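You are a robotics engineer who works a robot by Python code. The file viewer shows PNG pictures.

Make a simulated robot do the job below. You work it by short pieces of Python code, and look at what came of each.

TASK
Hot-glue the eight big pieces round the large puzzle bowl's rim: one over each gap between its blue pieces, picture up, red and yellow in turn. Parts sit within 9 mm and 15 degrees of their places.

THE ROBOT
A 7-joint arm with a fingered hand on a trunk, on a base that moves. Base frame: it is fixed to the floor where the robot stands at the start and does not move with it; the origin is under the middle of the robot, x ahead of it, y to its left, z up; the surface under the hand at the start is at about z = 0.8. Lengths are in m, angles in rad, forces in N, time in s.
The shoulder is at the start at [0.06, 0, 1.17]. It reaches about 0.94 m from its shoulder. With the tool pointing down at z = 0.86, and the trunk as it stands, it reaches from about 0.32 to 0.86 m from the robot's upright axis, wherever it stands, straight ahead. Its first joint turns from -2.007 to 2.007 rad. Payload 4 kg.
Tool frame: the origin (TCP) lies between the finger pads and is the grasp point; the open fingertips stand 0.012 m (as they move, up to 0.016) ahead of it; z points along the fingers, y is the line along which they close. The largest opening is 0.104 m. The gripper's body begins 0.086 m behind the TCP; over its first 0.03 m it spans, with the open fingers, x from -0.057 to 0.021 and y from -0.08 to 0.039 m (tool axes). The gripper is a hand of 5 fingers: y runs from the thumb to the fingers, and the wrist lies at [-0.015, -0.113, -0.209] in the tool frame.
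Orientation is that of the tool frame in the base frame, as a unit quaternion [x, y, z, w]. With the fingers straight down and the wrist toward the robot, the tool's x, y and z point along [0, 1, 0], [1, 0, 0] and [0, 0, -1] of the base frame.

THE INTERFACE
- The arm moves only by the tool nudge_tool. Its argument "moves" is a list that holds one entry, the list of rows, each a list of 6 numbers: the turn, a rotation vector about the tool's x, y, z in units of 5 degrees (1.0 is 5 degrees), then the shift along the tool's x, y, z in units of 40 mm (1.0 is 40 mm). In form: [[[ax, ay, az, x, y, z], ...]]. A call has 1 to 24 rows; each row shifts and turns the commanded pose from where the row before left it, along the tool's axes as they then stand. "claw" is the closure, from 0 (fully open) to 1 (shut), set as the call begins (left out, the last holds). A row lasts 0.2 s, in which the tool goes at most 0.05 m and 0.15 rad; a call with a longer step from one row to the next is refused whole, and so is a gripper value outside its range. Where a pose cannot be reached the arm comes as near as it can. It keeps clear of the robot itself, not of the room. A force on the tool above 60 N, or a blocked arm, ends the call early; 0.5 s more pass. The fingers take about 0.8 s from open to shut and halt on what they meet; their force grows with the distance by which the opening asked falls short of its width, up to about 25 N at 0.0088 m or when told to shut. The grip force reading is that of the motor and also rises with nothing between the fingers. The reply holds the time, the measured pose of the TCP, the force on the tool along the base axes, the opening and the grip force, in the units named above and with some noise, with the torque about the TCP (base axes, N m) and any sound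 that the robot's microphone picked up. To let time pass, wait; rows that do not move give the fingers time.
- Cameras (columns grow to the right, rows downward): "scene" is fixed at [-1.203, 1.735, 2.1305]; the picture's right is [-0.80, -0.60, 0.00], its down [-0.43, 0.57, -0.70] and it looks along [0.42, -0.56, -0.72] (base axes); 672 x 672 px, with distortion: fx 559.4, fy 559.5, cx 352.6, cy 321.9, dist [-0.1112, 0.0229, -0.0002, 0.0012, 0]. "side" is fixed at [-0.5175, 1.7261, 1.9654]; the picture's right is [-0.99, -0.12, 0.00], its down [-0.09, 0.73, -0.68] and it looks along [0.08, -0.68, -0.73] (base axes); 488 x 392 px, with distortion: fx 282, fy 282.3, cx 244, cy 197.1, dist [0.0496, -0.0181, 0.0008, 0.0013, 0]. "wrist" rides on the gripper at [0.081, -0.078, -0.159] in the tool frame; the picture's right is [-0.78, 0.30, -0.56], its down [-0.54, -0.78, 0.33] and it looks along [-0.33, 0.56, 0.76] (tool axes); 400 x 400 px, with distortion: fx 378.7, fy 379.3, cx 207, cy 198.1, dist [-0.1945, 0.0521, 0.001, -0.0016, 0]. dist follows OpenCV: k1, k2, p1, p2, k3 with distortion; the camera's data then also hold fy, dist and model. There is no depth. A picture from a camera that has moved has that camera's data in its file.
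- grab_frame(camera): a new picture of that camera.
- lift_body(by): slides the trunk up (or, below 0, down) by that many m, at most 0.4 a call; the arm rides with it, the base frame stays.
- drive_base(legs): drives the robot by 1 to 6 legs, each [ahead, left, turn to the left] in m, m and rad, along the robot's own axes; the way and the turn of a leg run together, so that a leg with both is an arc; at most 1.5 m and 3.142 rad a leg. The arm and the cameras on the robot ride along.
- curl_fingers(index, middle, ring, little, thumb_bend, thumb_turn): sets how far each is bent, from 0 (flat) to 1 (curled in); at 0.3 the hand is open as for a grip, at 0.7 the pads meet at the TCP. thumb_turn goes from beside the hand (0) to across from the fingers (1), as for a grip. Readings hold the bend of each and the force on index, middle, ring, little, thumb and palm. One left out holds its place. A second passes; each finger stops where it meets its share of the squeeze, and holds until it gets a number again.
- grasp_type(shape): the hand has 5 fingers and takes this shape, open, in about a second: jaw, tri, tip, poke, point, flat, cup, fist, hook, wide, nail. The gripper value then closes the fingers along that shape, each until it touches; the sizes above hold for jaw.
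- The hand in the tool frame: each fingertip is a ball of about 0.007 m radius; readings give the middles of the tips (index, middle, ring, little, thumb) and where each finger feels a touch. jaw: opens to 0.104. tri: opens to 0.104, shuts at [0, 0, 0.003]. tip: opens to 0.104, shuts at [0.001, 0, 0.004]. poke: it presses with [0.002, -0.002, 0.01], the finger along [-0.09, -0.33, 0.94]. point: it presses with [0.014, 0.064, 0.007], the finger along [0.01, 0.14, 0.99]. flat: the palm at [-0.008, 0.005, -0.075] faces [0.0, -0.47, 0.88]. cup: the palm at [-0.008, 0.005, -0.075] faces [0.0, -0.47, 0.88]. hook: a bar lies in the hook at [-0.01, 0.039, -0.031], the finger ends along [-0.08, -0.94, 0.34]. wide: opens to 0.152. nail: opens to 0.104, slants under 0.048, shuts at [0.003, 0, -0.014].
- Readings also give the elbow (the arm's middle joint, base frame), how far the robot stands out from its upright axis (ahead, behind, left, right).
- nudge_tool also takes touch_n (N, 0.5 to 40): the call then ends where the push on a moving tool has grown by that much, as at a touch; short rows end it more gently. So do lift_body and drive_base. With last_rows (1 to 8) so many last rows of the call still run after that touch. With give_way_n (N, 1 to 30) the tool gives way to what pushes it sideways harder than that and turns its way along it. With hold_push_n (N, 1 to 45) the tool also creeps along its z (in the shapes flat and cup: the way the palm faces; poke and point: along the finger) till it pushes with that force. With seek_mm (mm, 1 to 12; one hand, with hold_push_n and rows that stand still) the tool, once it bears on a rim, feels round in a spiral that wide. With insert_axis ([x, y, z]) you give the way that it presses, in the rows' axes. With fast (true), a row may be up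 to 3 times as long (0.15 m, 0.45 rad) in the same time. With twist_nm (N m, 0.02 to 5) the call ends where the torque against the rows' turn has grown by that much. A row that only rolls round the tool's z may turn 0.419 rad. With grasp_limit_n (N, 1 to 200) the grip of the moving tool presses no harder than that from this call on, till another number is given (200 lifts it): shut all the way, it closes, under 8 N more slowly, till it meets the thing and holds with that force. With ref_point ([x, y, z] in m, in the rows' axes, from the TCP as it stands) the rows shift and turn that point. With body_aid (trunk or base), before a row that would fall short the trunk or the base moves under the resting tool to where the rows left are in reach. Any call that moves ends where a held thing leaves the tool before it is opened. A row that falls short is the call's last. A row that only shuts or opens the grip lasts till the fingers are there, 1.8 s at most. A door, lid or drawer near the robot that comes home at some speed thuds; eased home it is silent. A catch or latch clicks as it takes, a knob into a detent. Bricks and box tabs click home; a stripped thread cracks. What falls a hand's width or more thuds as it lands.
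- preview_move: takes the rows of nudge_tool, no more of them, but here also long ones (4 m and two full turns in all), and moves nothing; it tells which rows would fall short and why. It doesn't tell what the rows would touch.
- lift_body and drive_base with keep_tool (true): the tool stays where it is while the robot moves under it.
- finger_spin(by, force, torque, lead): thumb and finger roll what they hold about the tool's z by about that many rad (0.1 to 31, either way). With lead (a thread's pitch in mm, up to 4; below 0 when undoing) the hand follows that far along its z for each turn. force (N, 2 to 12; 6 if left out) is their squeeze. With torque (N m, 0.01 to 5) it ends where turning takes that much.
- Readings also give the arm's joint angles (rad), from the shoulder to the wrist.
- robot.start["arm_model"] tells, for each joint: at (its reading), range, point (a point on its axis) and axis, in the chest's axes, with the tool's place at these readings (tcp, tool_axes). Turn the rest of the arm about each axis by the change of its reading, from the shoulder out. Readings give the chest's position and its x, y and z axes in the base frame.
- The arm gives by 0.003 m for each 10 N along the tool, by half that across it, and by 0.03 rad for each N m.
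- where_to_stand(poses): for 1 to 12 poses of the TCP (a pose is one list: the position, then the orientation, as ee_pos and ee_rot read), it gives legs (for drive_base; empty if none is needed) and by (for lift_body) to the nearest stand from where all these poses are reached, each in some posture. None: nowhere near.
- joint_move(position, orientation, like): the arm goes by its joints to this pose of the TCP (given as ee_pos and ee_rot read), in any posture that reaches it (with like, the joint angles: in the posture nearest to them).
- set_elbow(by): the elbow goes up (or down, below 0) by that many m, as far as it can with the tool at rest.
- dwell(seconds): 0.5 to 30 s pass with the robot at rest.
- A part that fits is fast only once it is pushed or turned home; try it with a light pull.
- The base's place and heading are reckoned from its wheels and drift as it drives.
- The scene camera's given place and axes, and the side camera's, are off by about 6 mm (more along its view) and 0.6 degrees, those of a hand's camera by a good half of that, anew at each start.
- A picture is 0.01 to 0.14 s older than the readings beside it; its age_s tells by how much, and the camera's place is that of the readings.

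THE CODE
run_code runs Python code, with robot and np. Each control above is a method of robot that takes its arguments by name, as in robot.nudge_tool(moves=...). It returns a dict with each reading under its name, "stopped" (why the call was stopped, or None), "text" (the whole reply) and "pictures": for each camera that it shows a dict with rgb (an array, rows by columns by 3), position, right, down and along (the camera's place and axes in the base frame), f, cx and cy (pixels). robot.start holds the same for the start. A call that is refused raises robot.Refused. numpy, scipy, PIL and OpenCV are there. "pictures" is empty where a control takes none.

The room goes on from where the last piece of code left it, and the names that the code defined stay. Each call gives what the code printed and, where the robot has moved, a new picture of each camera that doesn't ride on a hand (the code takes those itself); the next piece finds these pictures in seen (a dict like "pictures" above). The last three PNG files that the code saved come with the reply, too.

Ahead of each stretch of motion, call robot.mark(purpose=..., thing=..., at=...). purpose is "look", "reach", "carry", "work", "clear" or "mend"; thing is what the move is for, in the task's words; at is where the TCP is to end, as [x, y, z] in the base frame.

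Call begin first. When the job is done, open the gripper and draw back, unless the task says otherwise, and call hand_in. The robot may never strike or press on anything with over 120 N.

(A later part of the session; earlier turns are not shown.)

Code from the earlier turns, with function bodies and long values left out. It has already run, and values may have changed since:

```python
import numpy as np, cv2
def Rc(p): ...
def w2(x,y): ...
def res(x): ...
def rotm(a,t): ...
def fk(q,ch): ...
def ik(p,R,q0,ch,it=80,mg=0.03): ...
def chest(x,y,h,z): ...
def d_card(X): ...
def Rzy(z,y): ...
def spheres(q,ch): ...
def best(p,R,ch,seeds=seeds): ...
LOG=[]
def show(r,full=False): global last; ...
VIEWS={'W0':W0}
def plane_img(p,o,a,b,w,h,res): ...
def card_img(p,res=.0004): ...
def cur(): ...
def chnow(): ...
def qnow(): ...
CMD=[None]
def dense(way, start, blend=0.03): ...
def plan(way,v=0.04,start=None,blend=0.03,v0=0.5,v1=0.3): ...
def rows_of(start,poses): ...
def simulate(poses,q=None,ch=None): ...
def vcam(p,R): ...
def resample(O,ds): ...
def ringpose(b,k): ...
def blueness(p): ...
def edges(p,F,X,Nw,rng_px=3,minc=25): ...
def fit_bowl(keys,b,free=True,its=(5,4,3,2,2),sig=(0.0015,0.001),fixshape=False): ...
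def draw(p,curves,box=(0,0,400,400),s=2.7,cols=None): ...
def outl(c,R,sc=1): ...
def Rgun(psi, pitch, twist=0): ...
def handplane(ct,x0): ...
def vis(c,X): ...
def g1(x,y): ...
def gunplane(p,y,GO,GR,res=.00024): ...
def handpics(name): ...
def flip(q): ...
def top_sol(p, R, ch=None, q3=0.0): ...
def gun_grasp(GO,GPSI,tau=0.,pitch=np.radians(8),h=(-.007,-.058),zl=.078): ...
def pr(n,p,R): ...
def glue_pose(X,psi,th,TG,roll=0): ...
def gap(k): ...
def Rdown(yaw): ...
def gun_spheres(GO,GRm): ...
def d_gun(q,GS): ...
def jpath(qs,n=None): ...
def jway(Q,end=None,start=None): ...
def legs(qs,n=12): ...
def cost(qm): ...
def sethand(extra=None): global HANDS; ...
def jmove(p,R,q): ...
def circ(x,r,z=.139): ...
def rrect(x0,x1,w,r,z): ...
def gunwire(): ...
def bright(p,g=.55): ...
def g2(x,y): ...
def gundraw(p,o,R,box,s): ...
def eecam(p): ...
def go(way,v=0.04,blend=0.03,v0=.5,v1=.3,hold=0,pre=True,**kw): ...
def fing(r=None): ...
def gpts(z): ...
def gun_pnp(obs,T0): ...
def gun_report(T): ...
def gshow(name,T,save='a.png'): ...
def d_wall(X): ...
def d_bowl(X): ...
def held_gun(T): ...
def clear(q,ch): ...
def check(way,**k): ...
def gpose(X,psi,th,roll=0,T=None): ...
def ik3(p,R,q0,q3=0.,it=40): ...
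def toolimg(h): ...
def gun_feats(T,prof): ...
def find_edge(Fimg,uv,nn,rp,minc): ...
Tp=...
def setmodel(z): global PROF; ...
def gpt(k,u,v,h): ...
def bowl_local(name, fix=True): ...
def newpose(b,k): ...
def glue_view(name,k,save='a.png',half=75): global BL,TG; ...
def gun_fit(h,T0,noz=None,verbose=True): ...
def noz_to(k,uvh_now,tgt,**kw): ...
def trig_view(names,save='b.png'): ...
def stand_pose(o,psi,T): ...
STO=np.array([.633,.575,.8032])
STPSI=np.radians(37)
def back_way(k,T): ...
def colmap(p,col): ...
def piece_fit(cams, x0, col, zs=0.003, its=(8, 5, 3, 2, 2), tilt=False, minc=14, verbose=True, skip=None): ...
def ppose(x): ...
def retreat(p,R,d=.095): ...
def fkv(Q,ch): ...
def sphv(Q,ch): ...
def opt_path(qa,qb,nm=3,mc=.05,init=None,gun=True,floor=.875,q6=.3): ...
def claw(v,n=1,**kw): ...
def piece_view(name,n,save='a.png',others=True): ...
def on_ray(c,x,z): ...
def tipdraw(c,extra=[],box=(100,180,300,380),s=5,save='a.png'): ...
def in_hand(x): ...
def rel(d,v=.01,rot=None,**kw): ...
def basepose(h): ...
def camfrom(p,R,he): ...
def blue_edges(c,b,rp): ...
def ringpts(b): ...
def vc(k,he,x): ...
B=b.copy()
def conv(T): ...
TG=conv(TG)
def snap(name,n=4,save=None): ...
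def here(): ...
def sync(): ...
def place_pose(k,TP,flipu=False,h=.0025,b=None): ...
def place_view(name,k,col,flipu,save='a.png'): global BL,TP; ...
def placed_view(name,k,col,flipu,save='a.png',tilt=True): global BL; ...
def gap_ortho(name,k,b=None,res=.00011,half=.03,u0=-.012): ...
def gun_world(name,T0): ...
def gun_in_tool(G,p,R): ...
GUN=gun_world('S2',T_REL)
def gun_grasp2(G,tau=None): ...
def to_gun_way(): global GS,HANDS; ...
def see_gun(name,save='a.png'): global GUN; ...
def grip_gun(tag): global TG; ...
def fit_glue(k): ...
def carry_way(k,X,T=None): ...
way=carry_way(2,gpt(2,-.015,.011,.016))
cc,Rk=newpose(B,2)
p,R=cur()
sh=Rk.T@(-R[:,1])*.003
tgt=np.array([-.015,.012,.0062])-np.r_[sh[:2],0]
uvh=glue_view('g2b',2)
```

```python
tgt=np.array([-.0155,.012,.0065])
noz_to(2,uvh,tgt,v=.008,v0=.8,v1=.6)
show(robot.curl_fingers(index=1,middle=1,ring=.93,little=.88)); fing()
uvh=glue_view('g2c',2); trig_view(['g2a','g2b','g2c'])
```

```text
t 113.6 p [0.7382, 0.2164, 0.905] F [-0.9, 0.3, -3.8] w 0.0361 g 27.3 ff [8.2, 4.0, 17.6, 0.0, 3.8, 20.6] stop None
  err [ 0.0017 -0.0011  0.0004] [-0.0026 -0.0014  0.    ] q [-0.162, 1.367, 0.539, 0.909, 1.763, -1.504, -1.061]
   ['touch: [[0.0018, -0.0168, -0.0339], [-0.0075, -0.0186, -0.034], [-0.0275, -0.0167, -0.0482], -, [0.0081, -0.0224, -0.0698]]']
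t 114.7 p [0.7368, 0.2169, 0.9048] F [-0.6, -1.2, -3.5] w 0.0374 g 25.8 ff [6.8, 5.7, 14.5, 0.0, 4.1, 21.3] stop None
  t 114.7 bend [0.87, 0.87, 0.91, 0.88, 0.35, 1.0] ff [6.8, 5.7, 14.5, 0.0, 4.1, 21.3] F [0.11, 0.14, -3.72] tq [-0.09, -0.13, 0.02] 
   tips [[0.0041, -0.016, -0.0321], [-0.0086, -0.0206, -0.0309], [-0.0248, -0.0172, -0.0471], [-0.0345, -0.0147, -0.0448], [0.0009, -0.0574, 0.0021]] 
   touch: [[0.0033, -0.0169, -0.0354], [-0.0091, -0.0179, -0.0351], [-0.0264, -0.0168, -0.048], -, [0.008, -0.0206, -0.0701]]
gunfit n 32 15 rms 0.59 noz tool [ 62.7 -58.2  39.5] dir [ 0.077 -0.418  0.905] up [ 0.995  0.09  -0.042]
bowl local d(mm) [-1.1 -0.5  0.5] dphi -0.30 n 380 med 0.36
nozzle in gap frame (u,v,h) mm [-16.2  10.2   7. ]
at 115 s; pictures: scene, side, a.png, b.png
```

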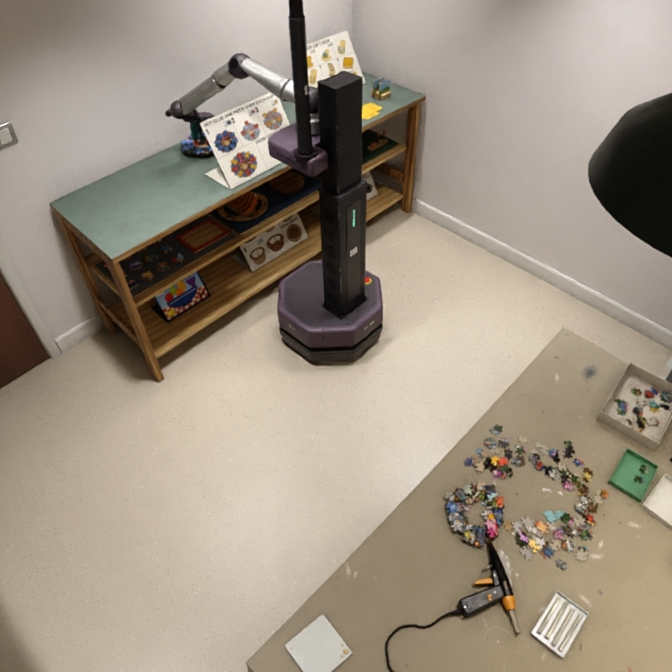

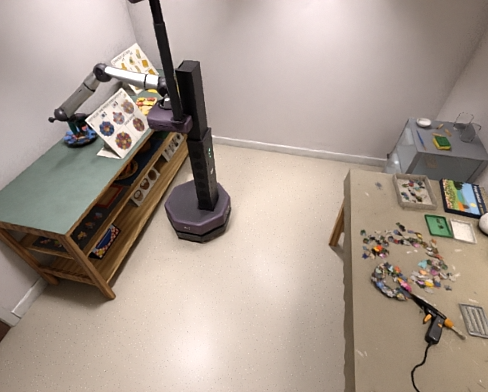

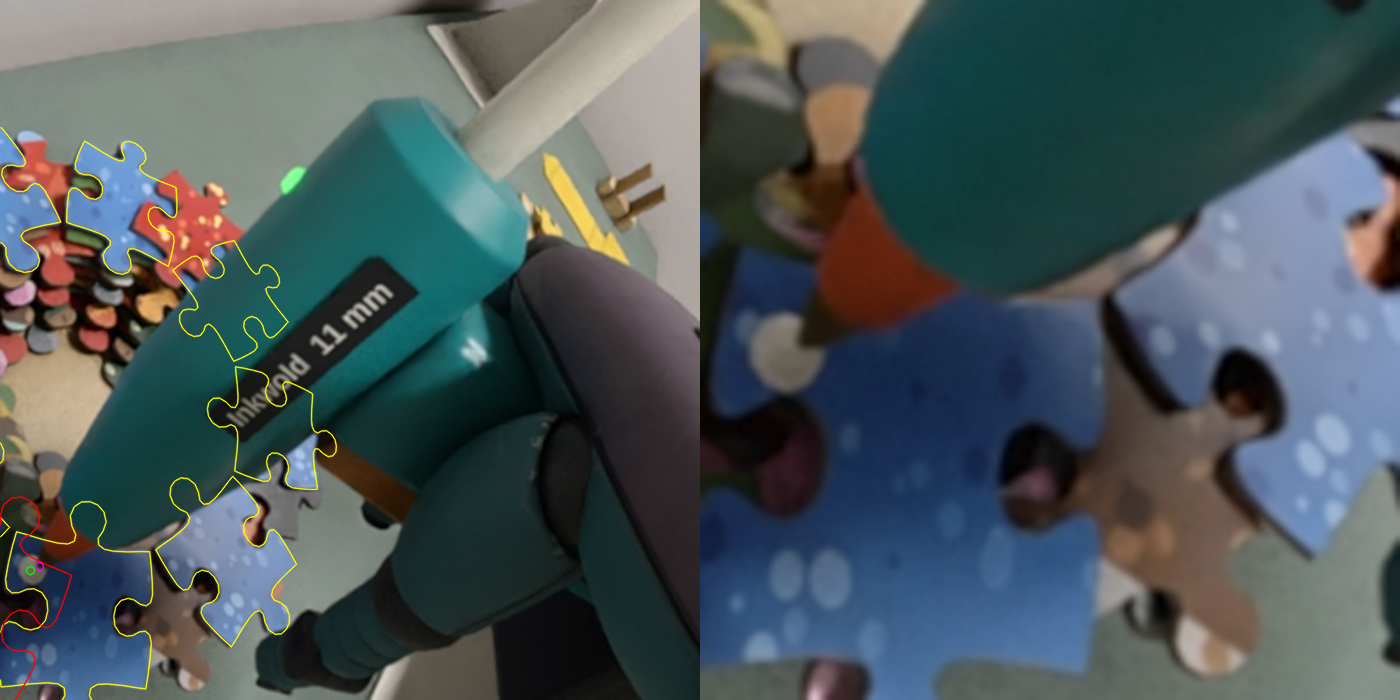

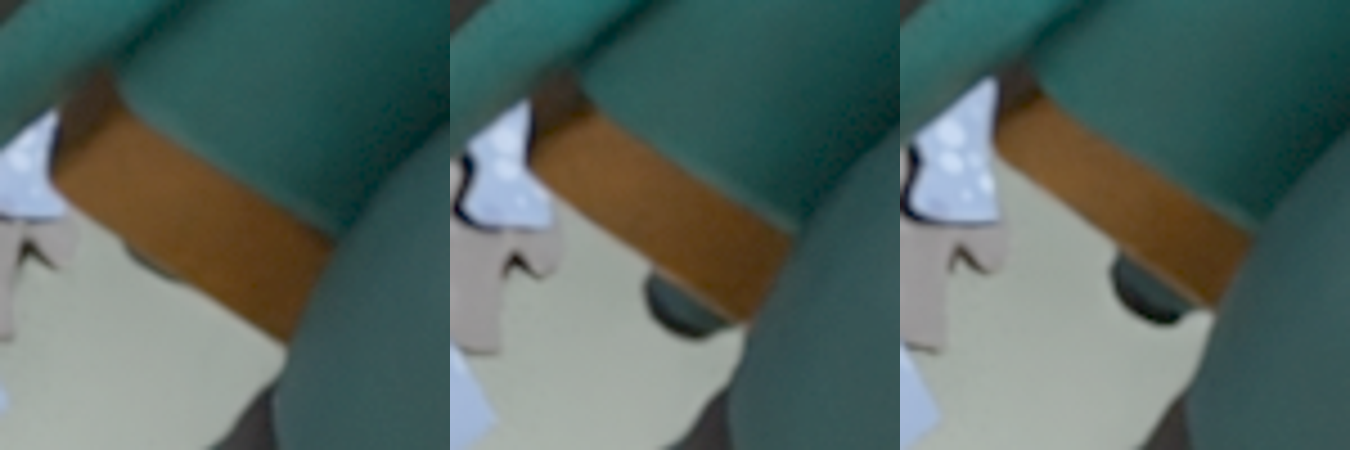

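```python
noz_to(2,uvh,[-.015,-.0125,.007],v=.006,blend=.004,v0=.8,v1=.6)
show(robot.curl_fingers(index=.79,middle=.78,ring=1,little=1)); fing()
uvh=glue_view('g2d',2); trig_view(['g2a','g2c','g2d']); print(GUN, STO, np.degrees(STPSI))
```

```text
t 116.4 p [0.7572, 0.2227, 0.9053] F [-0.1, -0.5, -3.8] w 0.037 g 23.9 ff [6.3, 5.6, 15.0, 0.0, 1.8, 19.0] stop None
  err [-0.0013 -0.0008  0.0007] [-0.0007  0.001   0.0016] q [-0.199, 1.428, 0.539, 0.757, 1.761, -1.525, -1.141]
   ['touch: [[0.0055, -0.0152, -0.0349], [-0.0078, -0.0177, -0.035], [-0.0265, -0.0169, -0.0467], -, [0.0083, -0.0214, -0.0709]]']
t 117.3 p [0.7577, 0.2229, 0.905] F [-0.3, -1.1, -3.6] w 0.0323 g 27.4 ff [0.1, 0.1, 15.7, 15.4, 3.0, 21.1] stop None
  t 117.3 bend [0.82, 0.8, 0.92, 0.9, 0.37, 1.0] ff [0.1, 0.1, 15.7, 15.4, 3.0, 21.1] F [0.18, -0.13, -3.41] tq [-0.06, -0.11, 0.0] 
   tips [[0.0049, -0.0142, -0.0187], [-0.0096, -0.0123, -0.014], [-0.0237, -0.0182, -0.0475], [-0.0338, -0.0182, -0.0479], [0.0027, -0.0562, 0.0014]] 
   touch: [-, -, [-0.0244, -0.0166, -0.0492], [-0.0326, -0.0146, -0.0496], [0.0072, -0.0215, -0.0701]]
gunfit n 32 15 rms 0.57 noz tool [ 62.7 -60.5  38.8] dir [ 0.077 -0.438  0.896] up [ 0.995  0.095 -0.039]
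bowl local d(mm) [-1.7 -0.4  0.2] dphi -0.36 n 436 med 0.34
nozzle in gap frame (u,v,h) mm [-12.1 -12.    7.8]
(array([0.6301, 0.5759, 0.8046]), np.float64(0.6319821082391535)) [0.633  0.575  0.8032] 37.0
at 117 s; pictures: scene, side, a.png, b.png
```

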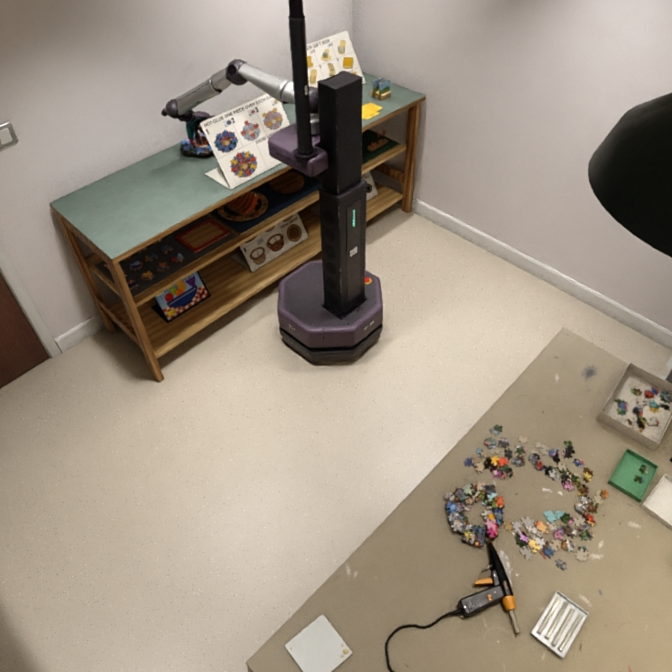

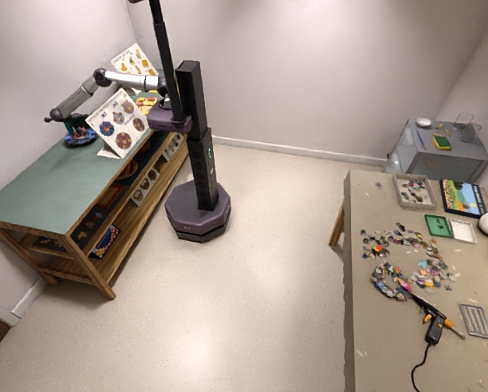

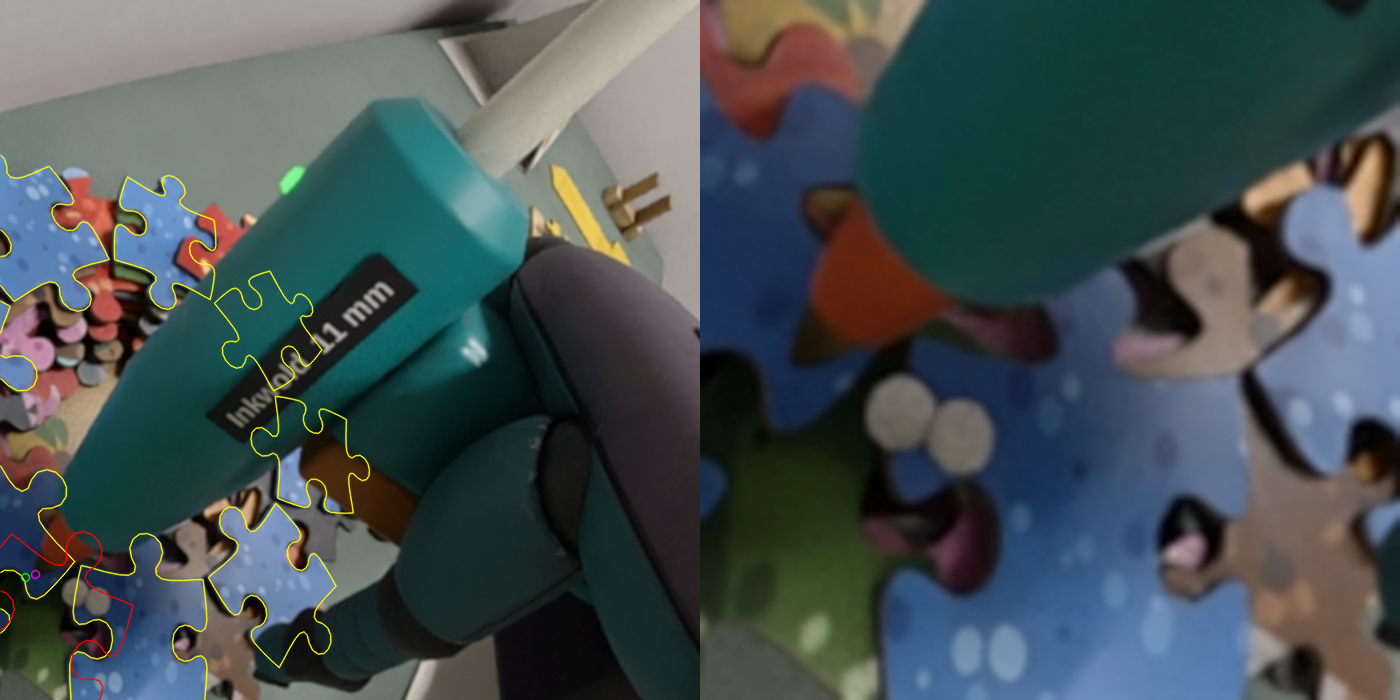

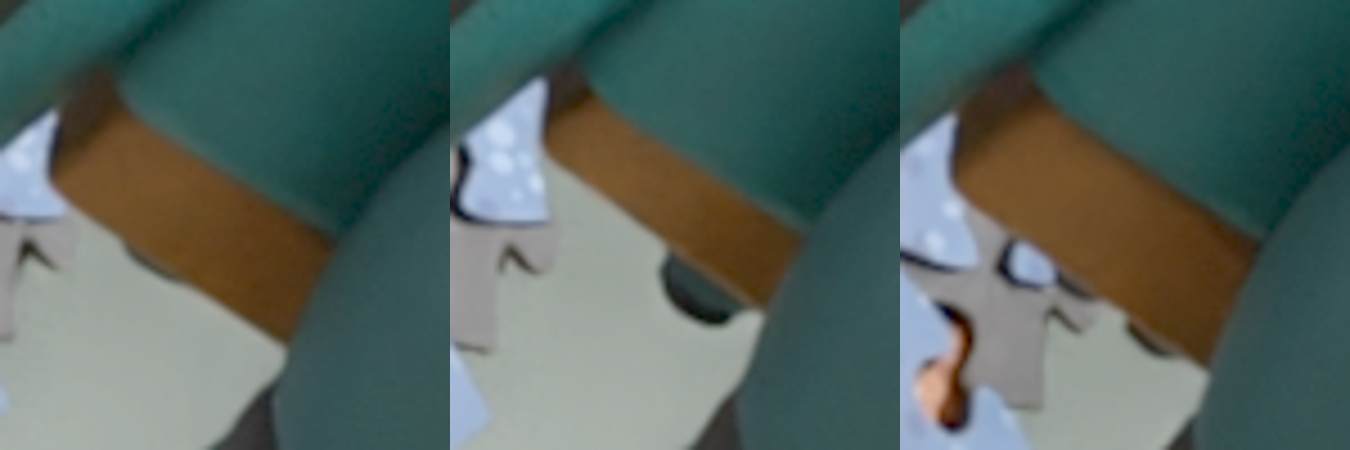

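```python
noz_to(2,uvh,[-.0155,-.0115,.0068],v=.008,v0=.9,v1=.7)
show(robot.curl_fingers(index=1,middle=1,ring=.93,little=.885)); fing()
uvh=glue_view('g2e',2); trig_view(['g2a','g2c','g2e'])
```

```text
t 118.1 p [0.7586, 0.22, 0.9039] F [0.0, -0.4, -4.3] w 0.0333 g 29.6 ff [0.0, 0.1, 15.1, 15.7, 5.0, 23.1] stop None
  err [-0.0001 -0.0001  0.0002] [-0.0009  0.0008 -0.0003] q [-0.194, 1.429, 0.539, 0.757, 1.759, -1.522, -1.143]
   ['touch: [-, -, [-0.0256, -0.0162, -0.0494], [-0.0338, -0.0144, -0.0491], [0.0074, -0.0223, -0.0688]]']
t 119.0 p [0.7585, 0.2201, 0.9041] F [-0.3, 0.3, -3.2] w 0.0336 g 21.6 ff [3.5, 4.1, 15.3, 0.0, 3.6, 16.1] stop None
  t 119.0 bend [0.86, 0.86, 0.91, 0.88, 0.35, 1.0] ff [3.5, 4.1, 15.3, 0.0, 3.6, 16.1] F [-0.2, -0.11, -3.76] tq [-0.06, -0.08, -0.02] 
   tips [[0.0039, -0.0168, -0.026], [-0.0099, -0.0215, -0.0276], [-0.0246, -0.0167, -0.0469], [-0.0343, -0.0179, -0.045], [0.0012, -0.0561, 0.0018]] 
   touch: [[0.0041, -0.0175, -0.0317], [-0.008, -0.0195, -0.0319], [-0.024, -0.0147, -0.0494], -, [0.008, -0.0237, -0.0691]]
gunfit n 32 15 rms 0.58 noz tool [ 64.4 -59.3  38.4] dir [ 0.09  -0.429  0.899] up [ 0.994  0.096 -0.054]
bowl local d(mm) [-0.6 -0.3 -0.1] dphi -0.29 n 443 med 0.35
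nozzle in gap frame (u,v,h) mm [-16.5 -13.3   7.4]
at 119 s; pictures: scene, side, a.png, b.png
```

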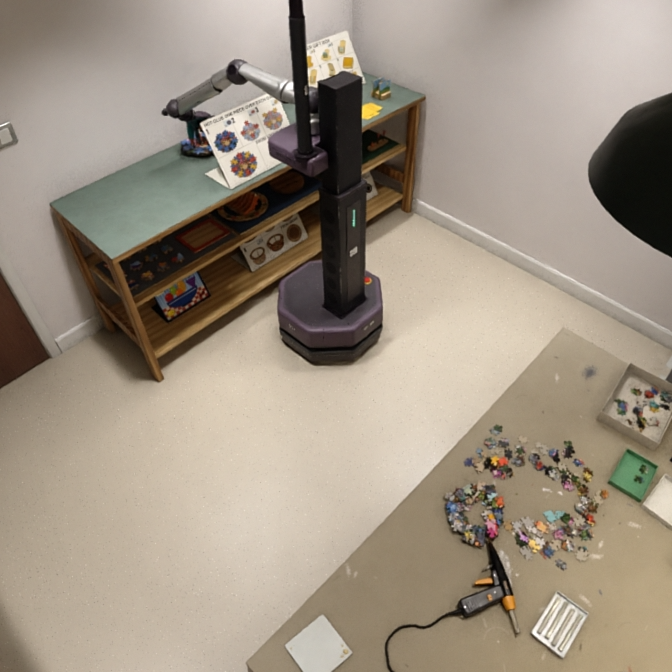

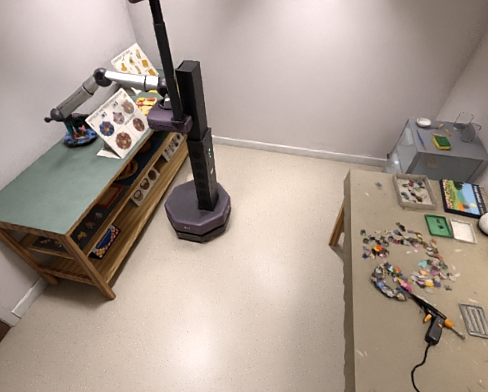

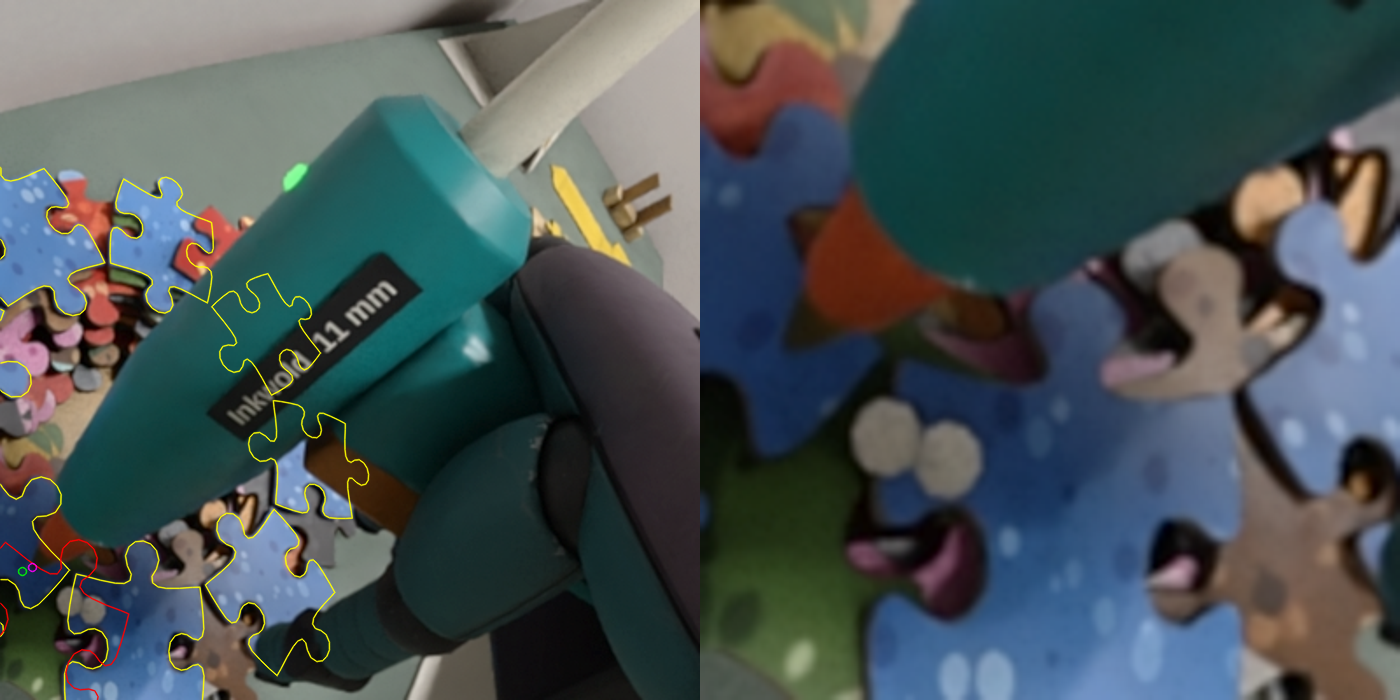

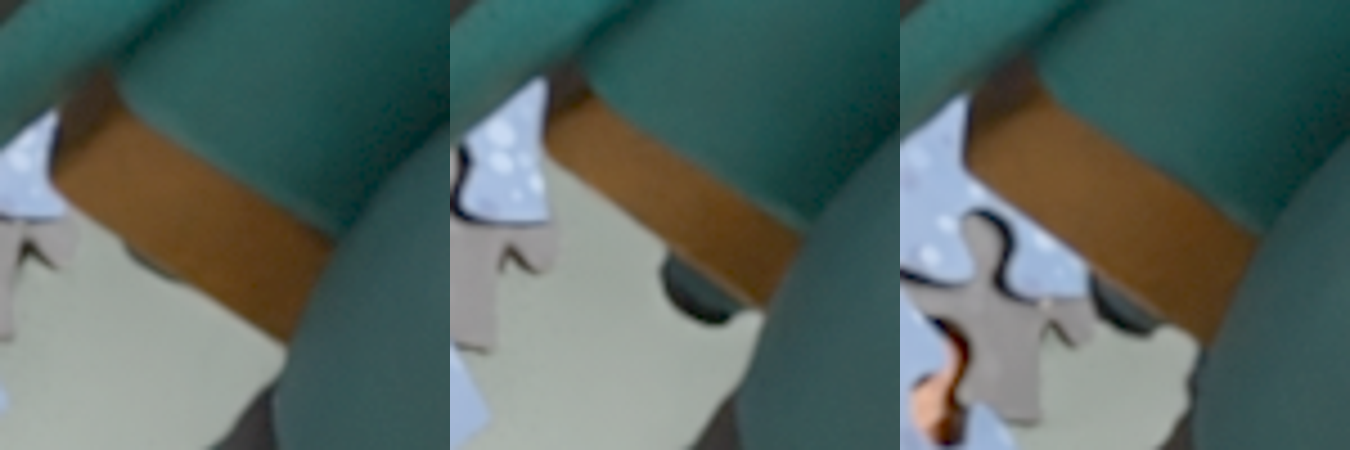

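```python
show(robot.curl_fingers(index=1,middle=1,ring=.925,little=.875)); fing()
uvh=glue_view('g2f',2); trig_view(['g2a','g2c','g2f'])
```

```text
t 119.9 p [0.7585, 0.2201, 0.904] F [0.7, 0.2, -4.1] w 0.0344 g 23.1 ff [4.1, 6.5, 15.7, 0.0, 2.1, 17.5] stop None
  t 119.9 bend [0.86, 0.87, 0.91, 0.87, 0.36, 1.0] ff [4.1, 6.5, 15.7, 0.0, 2.1, 17.5] F [-0.15, 0.11, -3.58] tq [-0.09, -0.12, -0.01] 
   tips [[0.0039, -0.0163, -0.0286], [-0.01, -0.0194, -0.03], [-0.025, -0.017, -0.0468], [-0.0335, -0.015, -0.0426], [0.0004, -0.0547, 0.0023]] 
   touch: [[0.0041, -0.017, -0.033], [-0.0073, -0.0175, -0.0328], [-0.0255, -0.0147, -0.0484], -, [0.0076, -0.0208, -0.0696]]
gunfit n 32 15 rms 0.62 noz tool [ 65.7 -58.4  37.9] dir [ 0.099 -0.424  0.9  ] up [ 0.993  0.101 -0.062]
bowl local d(mm) [-0.6 -0.4 -0.1] dphi -0.28 n 450 med 0.37
nozzle in gap frame (u,v,h) mm [-17.3 -14.7   7.8]
at 120 s; pictures: scene, side, a.png, b.png
```

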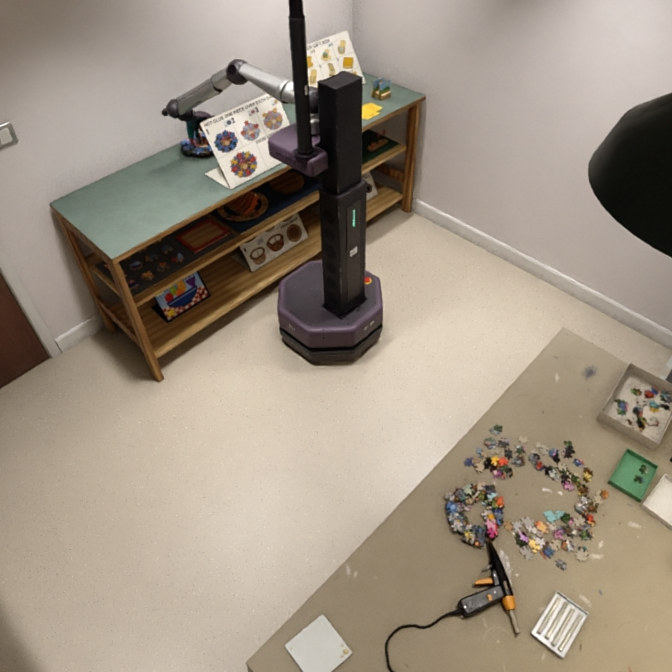

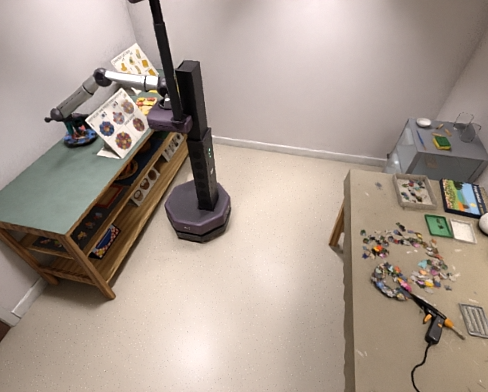

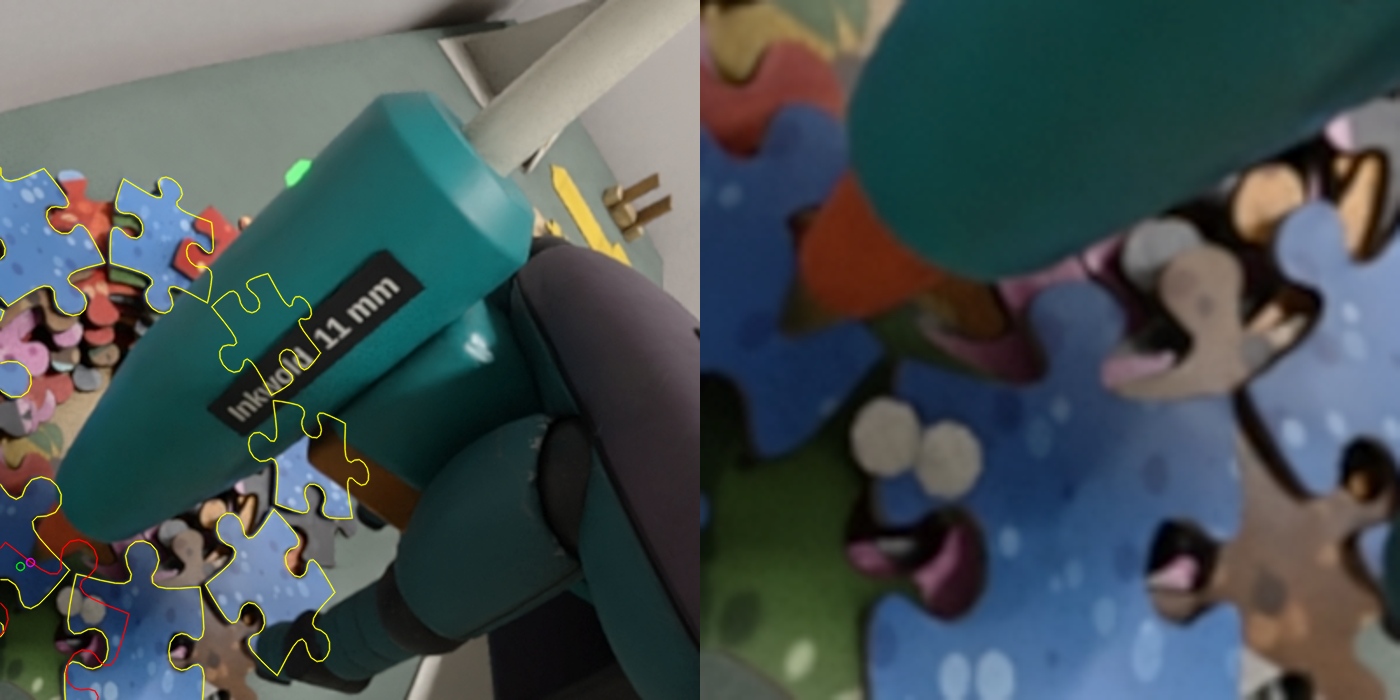

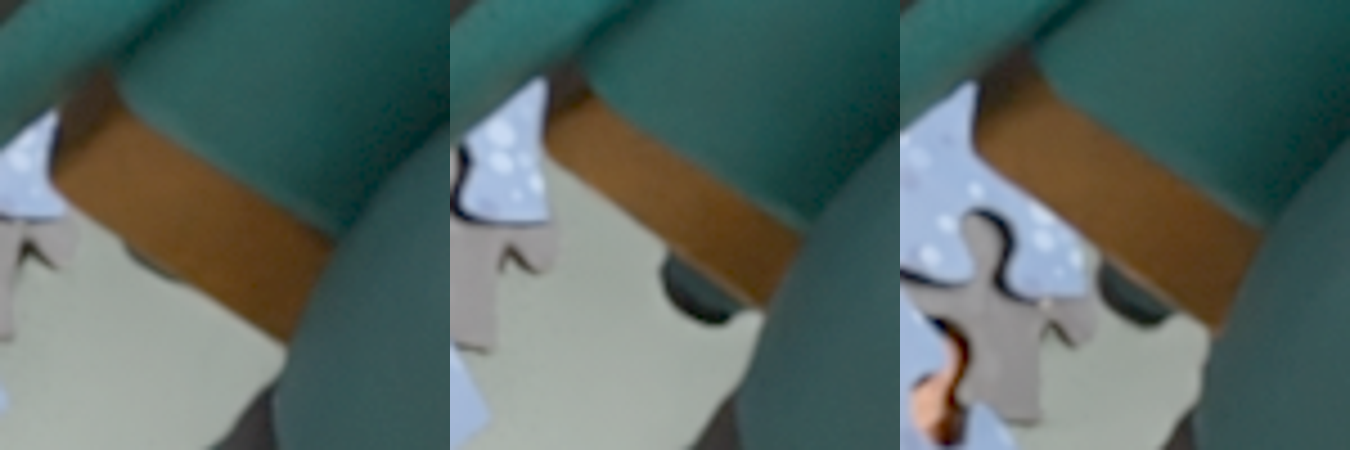

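```python
noz_to(2,uvh,[-.0148,-.011,.0065],v=.008,v0=.9,v1=.7); fing()
ff=last['finger forces']
if ff[0]+ff[1]<12.2: show(robot.curl_fingers(index=1,middle=1)); fing()
uvh=glue_view('g2g',2); trig_view(['g2a','g2c','g2g'])
```

```text
t 120.7 p [0.7547, 0.2204, 0.9025] F [-0.3, 0.5, -3.8] w 0.0347 g 20.5 ff [4.9, 4.5, 11.3, 0.0, 3.2, 17.1] stop None
  err [ 0.0002 -0.0014  0.0001] [-0.001   0.0006 -0.0023] q [-0.19, 1.421, 0.539, 0.785, 1.759, -1.52, -1.124]
   ['touch: [[0.0041, -0.017, -0.0325], [-0.0062, -0.0177, -0.0331], [-0.0232, -0.0138, -0.0482], -, [0.0085, -0.021, -0.0683]]']
  t 120.7 bend [0.86, 0.87, 0.91, 0.87, 0.34, 1.0] ff [4.9, 4.5, 11.3, 0.0, 3.2, 17.1] F [-0.3, 0.5, -3.8] tq [-0.1, -0.11, 0.0] 
   tips [[0.0044, -0.016, -0.0289], [-0.0101, -0.021, -0.0301], [-0.0218, -0.0154, -0.0453], [-0.0329, -0.0147, -0.0422], [0.0012, -0.0565, 0.0021]] 
   touch: [[0.0041, -0.017, -0.0325], [-0.0062, -0.0177, -0.0331], [-0.0232, -0.0138, -0.0482], -, [0.0085, -0.021, -0.0683]]
t 121.6 p [0.7547, 0.2205, 0.9026] F [-0.2, 0.5, -3.8] w 0.0355 g 23.5 ff [5.4, 7.2, 13.9, 0.0, 2.2, 18.4] stop None
  t 121.6 bend [0.86, 0.87, 0.91, 0.87, 0.36, 1.0] ff [5.4, 7.2, 13.9, 0.0, 2.2, 18.4] F [0.03, 0.06, -3.72] tq [-0.08, -0.1, -0.01] 
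   tips [[0.0035, -0.0155, -0.0297], [-0.0101, -0.0193, -0.031], [-0.0251, -0.0171, -0.0468], [-0.0339, -0.0156, -0.0425], [0.001, -0.0551, 0.0022]] 
   touch: [[0.0028, -0.0159, -0.0336], [-0.0077, -0.0187, -0.0337], [-0.0266, -0.0157, -0.0481], -, [0.0085, -0.021, -0.0689]]
gunfit n 32 15 rms 0.60 noz tool [ 66.6 -59.   36.8] dir [ 0.105 -0.429  0.897] up [ 0.993  0.101 -0.068]
bowl local d(mm) [-0.9 -0.5 -0.2] dphi -0.40 n 441 med 0.35
nozzle in gap frame (u,v,h) mm [-14.7 -11.7   7. ]
at 122 s; pictures: scene, side, a.png, b.png
```

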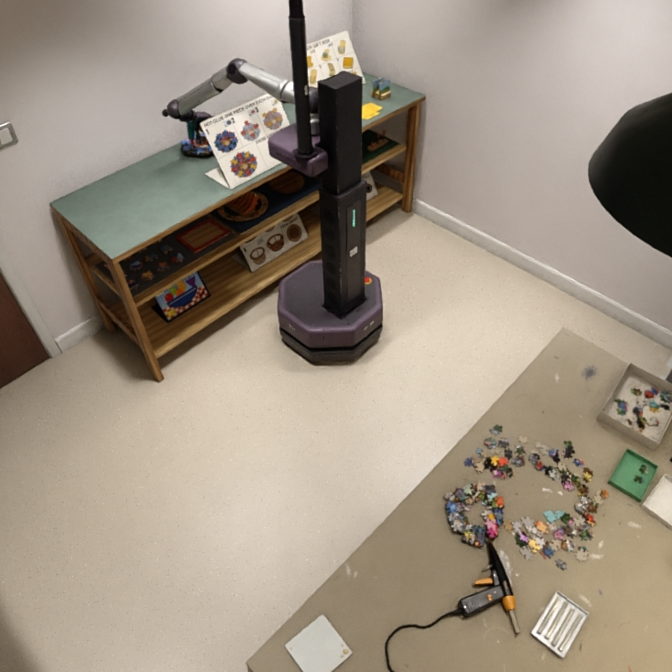

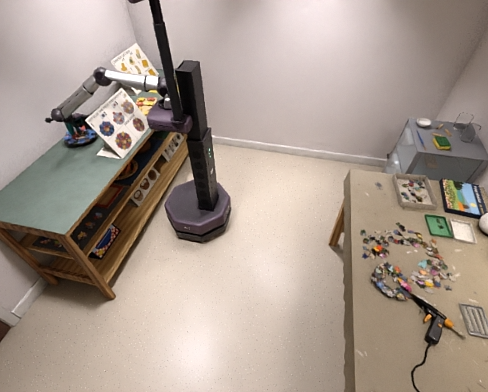

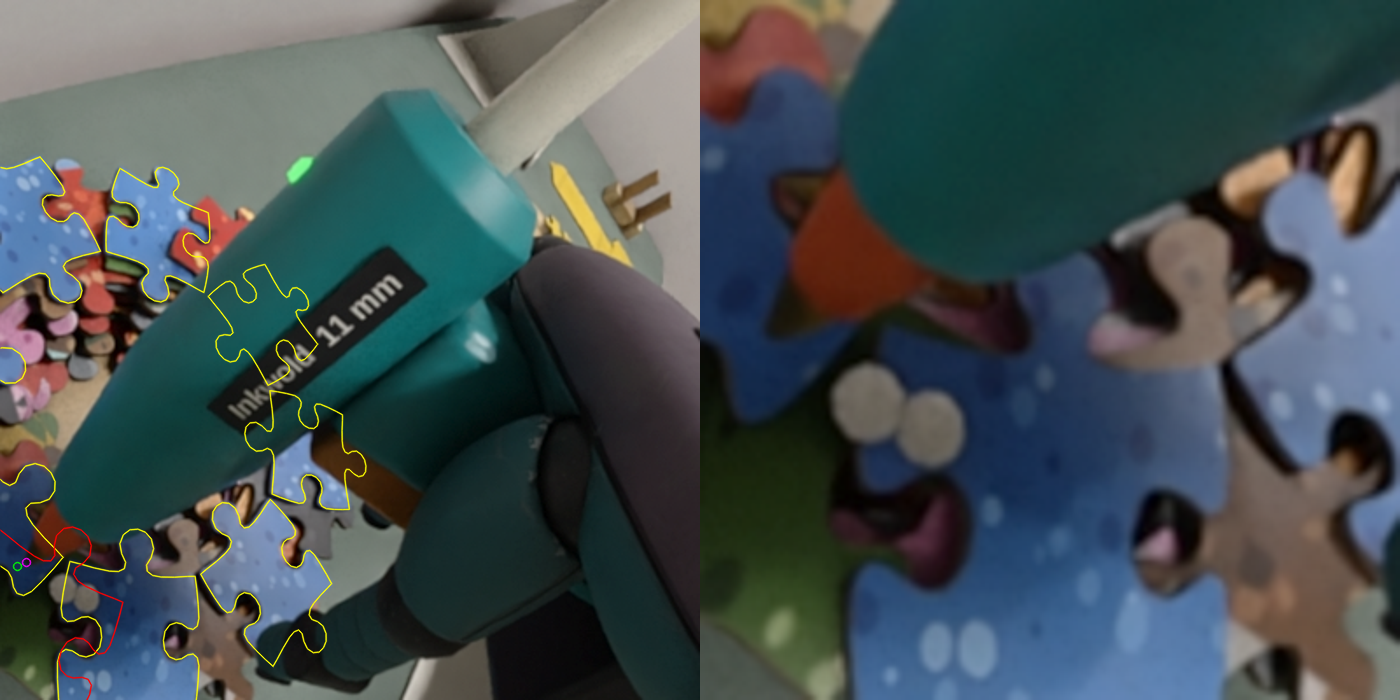

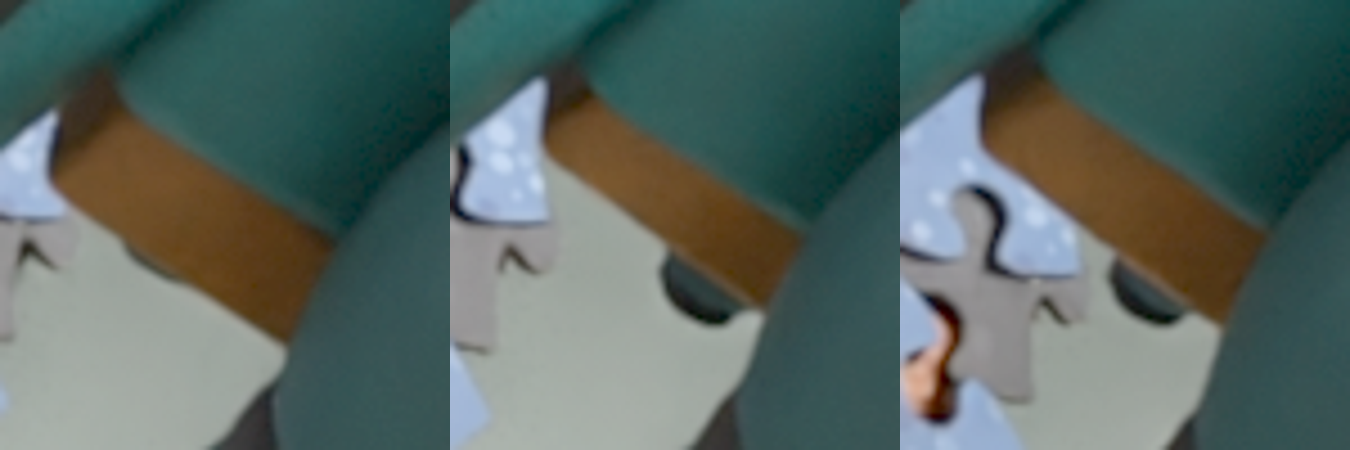

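```python
show(robot.curl_fingers(index=1,middle=1,ring=.905,little=.87)); fing()
uvh=glue_view('g2h',2); trig_view(['g2a','g2c','g2h'])
```

```text
t 122.5 p [0.7547, 0.2205, 0.9026] F [-1.2, -0.7, -4.2] w 0.0368 g 13.9 ff [4.3, 2.8, 0.0, 9.7, 4.9, 6.5] stop None
  t 122.5 bend [0.87, 0.89, 0.9, 0.86, 0.36, 1.0] ff [4.3, 2.8, 0.0, 9.7, 4.9, 6.5] F [0.03, 0.0, -3.62] tq [-0.07, -0.11, 0.0] 
   tips [[0.0041, -0.0156, -0.0309], [-0.01, -0.0196, -0.035], [-0.024, -0.0162, -0.0426], [-0.0353, -0.0145, -0.0418], [0.001, -0.0551, 0.0022]] 
   touch: [[0.0036, -0.0189, -0.0342], [-0.0049, -0.0191, -0.0362], -, [-0.0356, -0.0093, -0.0415], [0.0081, -0.0232, -0.0688]]
gunfit n 32 15 rms 0.59 noz tool [ 71.1 -66.7  31.6] dir [ 0.135 -0.49   0.861] up [ 0.991  0.09  -0.104]
bowl local d(mm) [-0.9 -0.5 -0.1] dphi -0.43 n 408 med 0.34
nozzle in gap frame (u,v,h) mm [ -6.1 -16.5   9.6]
at 123 s; pictures: scene, side, a.png, b.png
```

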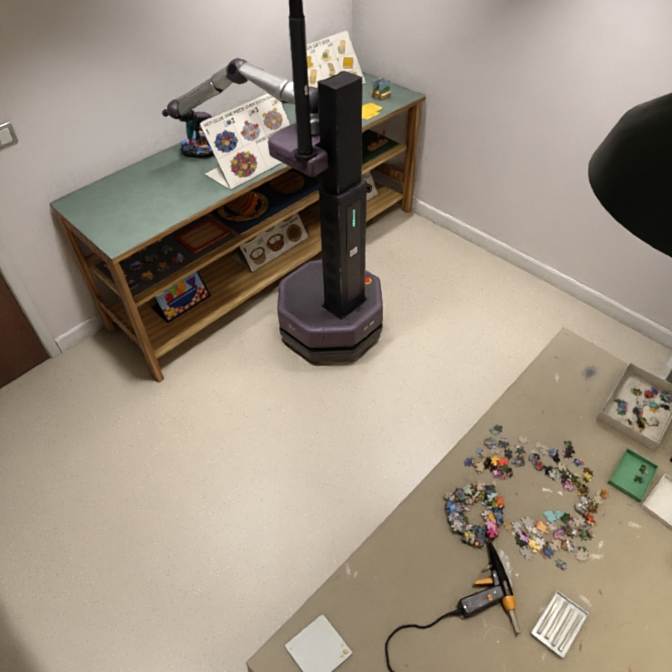

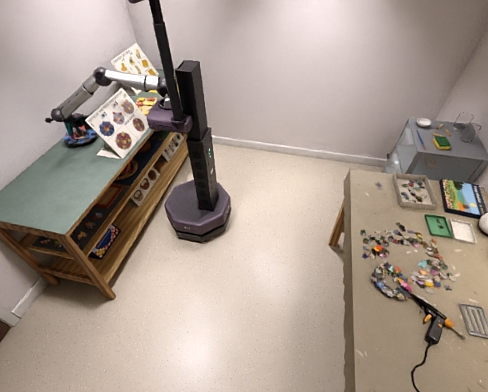

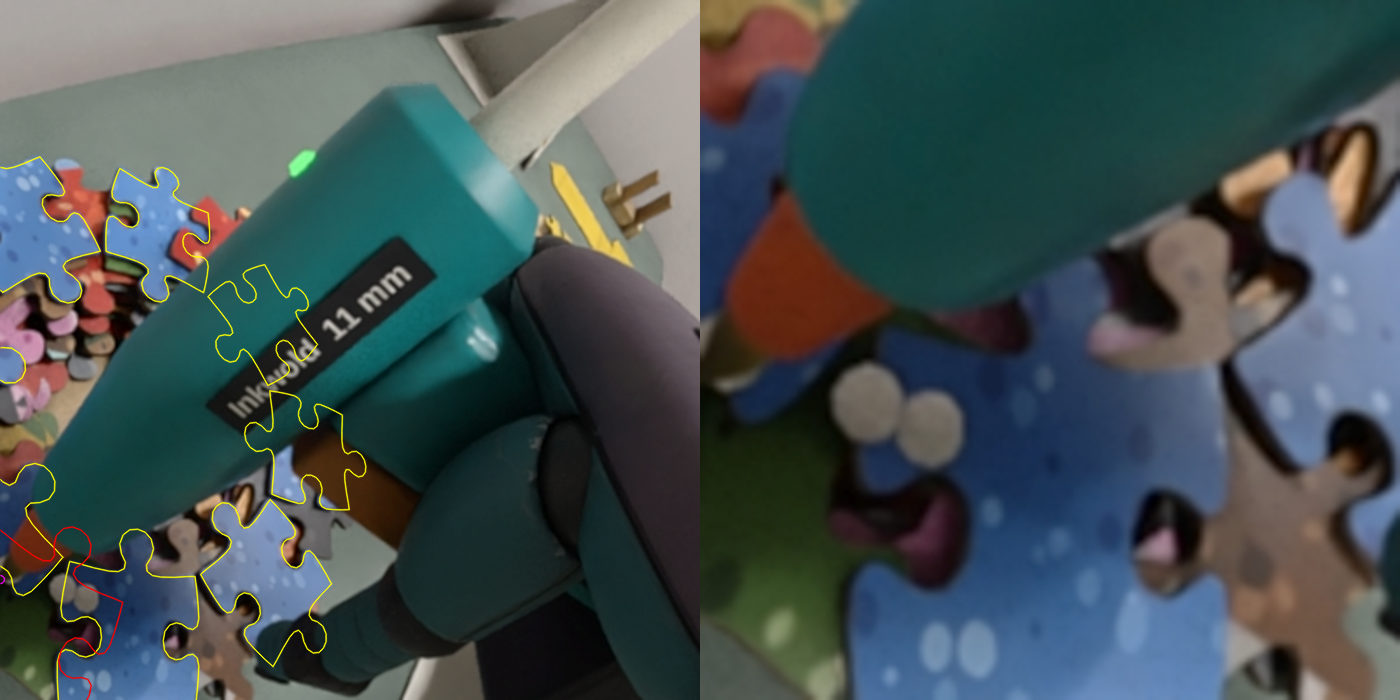

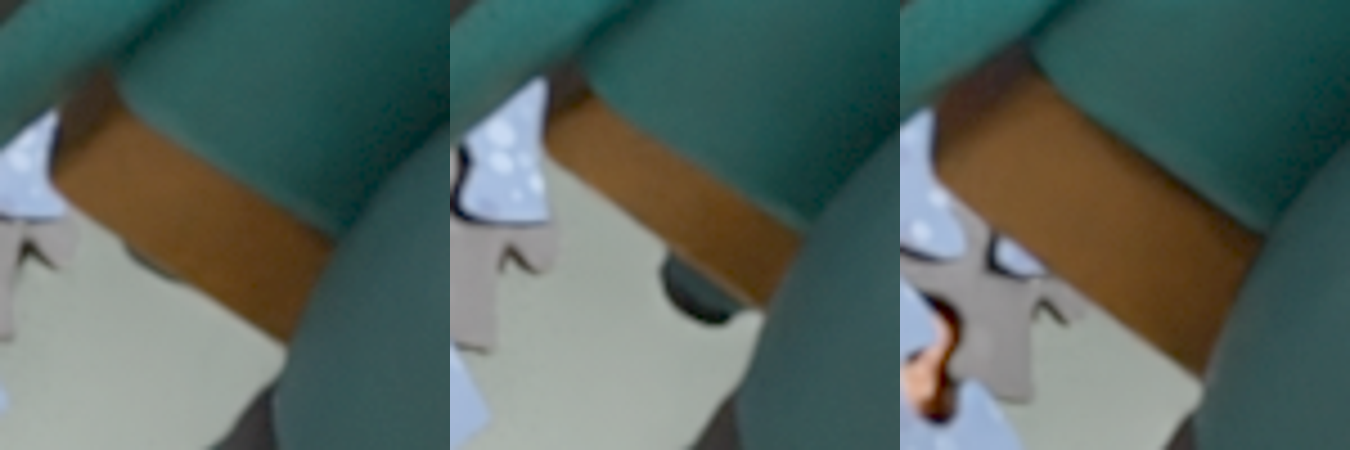

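```python
robot.mark(purpose='mend',thing='glue gun grip',at=cur()[0].round(3).tolist())
show(robot.curl_fingers(index=.79,middle=.78,ring=1,little=1)); fing()
uvh=glue_view('g2i',2); gun_report(TG)
for n in ['N1','N8','N9','N10','N11','G12','g2a','g2b','g2c','g2d','g2g','g2i']:
    try:
        T=gun_fit(VIEWS[n],Tp if n not in('N1','G12') else (np.array([-0.0835,-0.0163,-0.0527]),np.array([[ 0.0554,  0.0107,  0.9984],[-0.3824, -0.9235,  0.0311],[ 0.9224, -0.3835, -0.047 ]])),verbose=False); Tp=T
        tips=(np.array(VIEWS[n]['rd']['fingertips'])-T[0])@T[1]
        print(n,'tau %.1f'%np.degrees(np.arctan2(T[1][1,0],T[1][2,0])),'pitch %.1f'%np.degrees(np.arcsin(T[1][0,0])),'tips in gun',(tips[:4]*1e3).round(1).tolist())
    except Exception as e: print(n,e)
```

```text
t 123.4 p [0.7547, 0.2205, 0.9026] F [0.6, 0.0, -3.0] w 0.0321 g 20.0 ff [0.0, 0.0, 12.0, 11.5, 2.3, 14.1] stop None
  t 123.4 bend [0.83, 0.82, 0.92, 0.88, 0.38, 1.0] ff [0.0, 0.0, 12.0, 11.5, 2.3, 14.1] F [-0.19, 0.1, -3.77] tq [-0.05, -0.12, 0.02] 
   tips [[0.0049, -0.0134, -0.021], [-0.0098, -0.0145, -0.0204], [-0.0241, -0.0194, -0.047], [-0.0346, -0.0167, -0.0448], [0.0009, -0.0539, 0.0003]] 
   touch: [-, -, [-0.0249, -0.0175, -0.0485], [-0.0357, -0.0101, -0.0441], [0.0064, -0.0224, -0.0674]]
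gunfit n 32 15 rms 0.59 noz tool [ 68.3 -64.9  34.3] dir [ 0.108 -0.482  0.869] up [ 0.993  0.101 -0.067]
bowl local d(mm) [-0.9 -0.5 -0. ] dphi -0.44 n 415 med 0.35
nozzle in gap frame (u,v,h) mm [ -8.5 -13.4   7.7]
tool: noz [ 68.3 -64.9  34.3] handle top/bot [ 19.8  -8.5 -71.4] [-40.1 -13.1 -69.9] trig [ 11.8 -27.1 -39.3]
world: o [0.6795 0.2393 0.9632] ypr [111.4  72.5 104.4] noz [0.8009 0.2887 0.8455]
N1 tau -21.8 pitch 2.6 tips in gun [[45.4, -28.4, 88.0], [45.1, -34.3, 73.4], [12.5, 2.8, 61.0], [16.1, -3.5, 51.7]]
N8 tau -22.4 pitch 3.3 tips in gun [[29.8, -12.5, 87.4], [29.3, -7.8, 73.5], [10.7, 2.2, 59.8], [13.0, -4.0, 51.0]]
N9 tau -23.4 pitch 3.8 tips in gun [[27.8, -11.0, 86.6], [27.2, -7.7, 72.1], [11.0, -5.7, 60.7], [11.8, -5.6, 50.1]]
N10 tau -24.0 pitch 3.8 tips in gun [[27.7, -11.1, 86.8], [27.2, -7.8, 72.3], [11.9, -4.7, 59.2], [11.9, -8.4, 48.6]]
N11 tau -25.8 pitch 4.3 tips in gun [[35.1, -20.5, 87.8], [37.1, -23.7, 72.1], [10.7, -4.7, 59.2], [8.3, -6.4, 50.2]]
G12 tau -22.5 pitch 3.2 tips in gun [[40.7, -19.6, 84.0], [37.7, -24.2, 69.1], [11.1, 3.1, 57.1], [14.0, 0.4, 49.0]]
g2a tau -22.9 pitch 2.4 tips in gun [[41.6, -21.9, 85.5], [38.8, -27.3, 70.9], [10.3, -0.8, 58.0], [15.0, -2.4, 48.7]]
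g2b tau -24.8 pitch 3.8 tips in gun [[30.4, -11.7, 84.3], [29.7, -8.8, 71.0], [10.0, -6.4, 57.2], [10.2, -7.3, 45.4]]
g2c tau -24.8 pitch 4.4 tips in gun [[25.8, -11.6, 83.9], [27.9, -8.7, 70.8], [10.5, -6.0, 55.6], [10.8, -9.9, 46.1]]
g2d tau -26.1 pitch 4.4 tips in gun [[36.6, -19.9, 84.5], [38.8, -24.6, 70.1], [10.3, -5.5, 56.8], [9.2, -6.0, 46.8]]
g2g tau -25.6 pitch 6.0 tips in gun [[27.8, -13.9, 81.6], [26.9, -10.7, 67.8], [10.2, -6.7, 54.2], [12.5, -10.5, 45.4]]
g2i tau -29.0 pitch 6.2 tips in gun [[33.0, -21.2, 81.3], [32.5, -21.3, 66.6], [10.2, -4.8, 53.7], [9.7, -8.8, 43.4]]
at 123 s; pictures: scene, side, a.png
```

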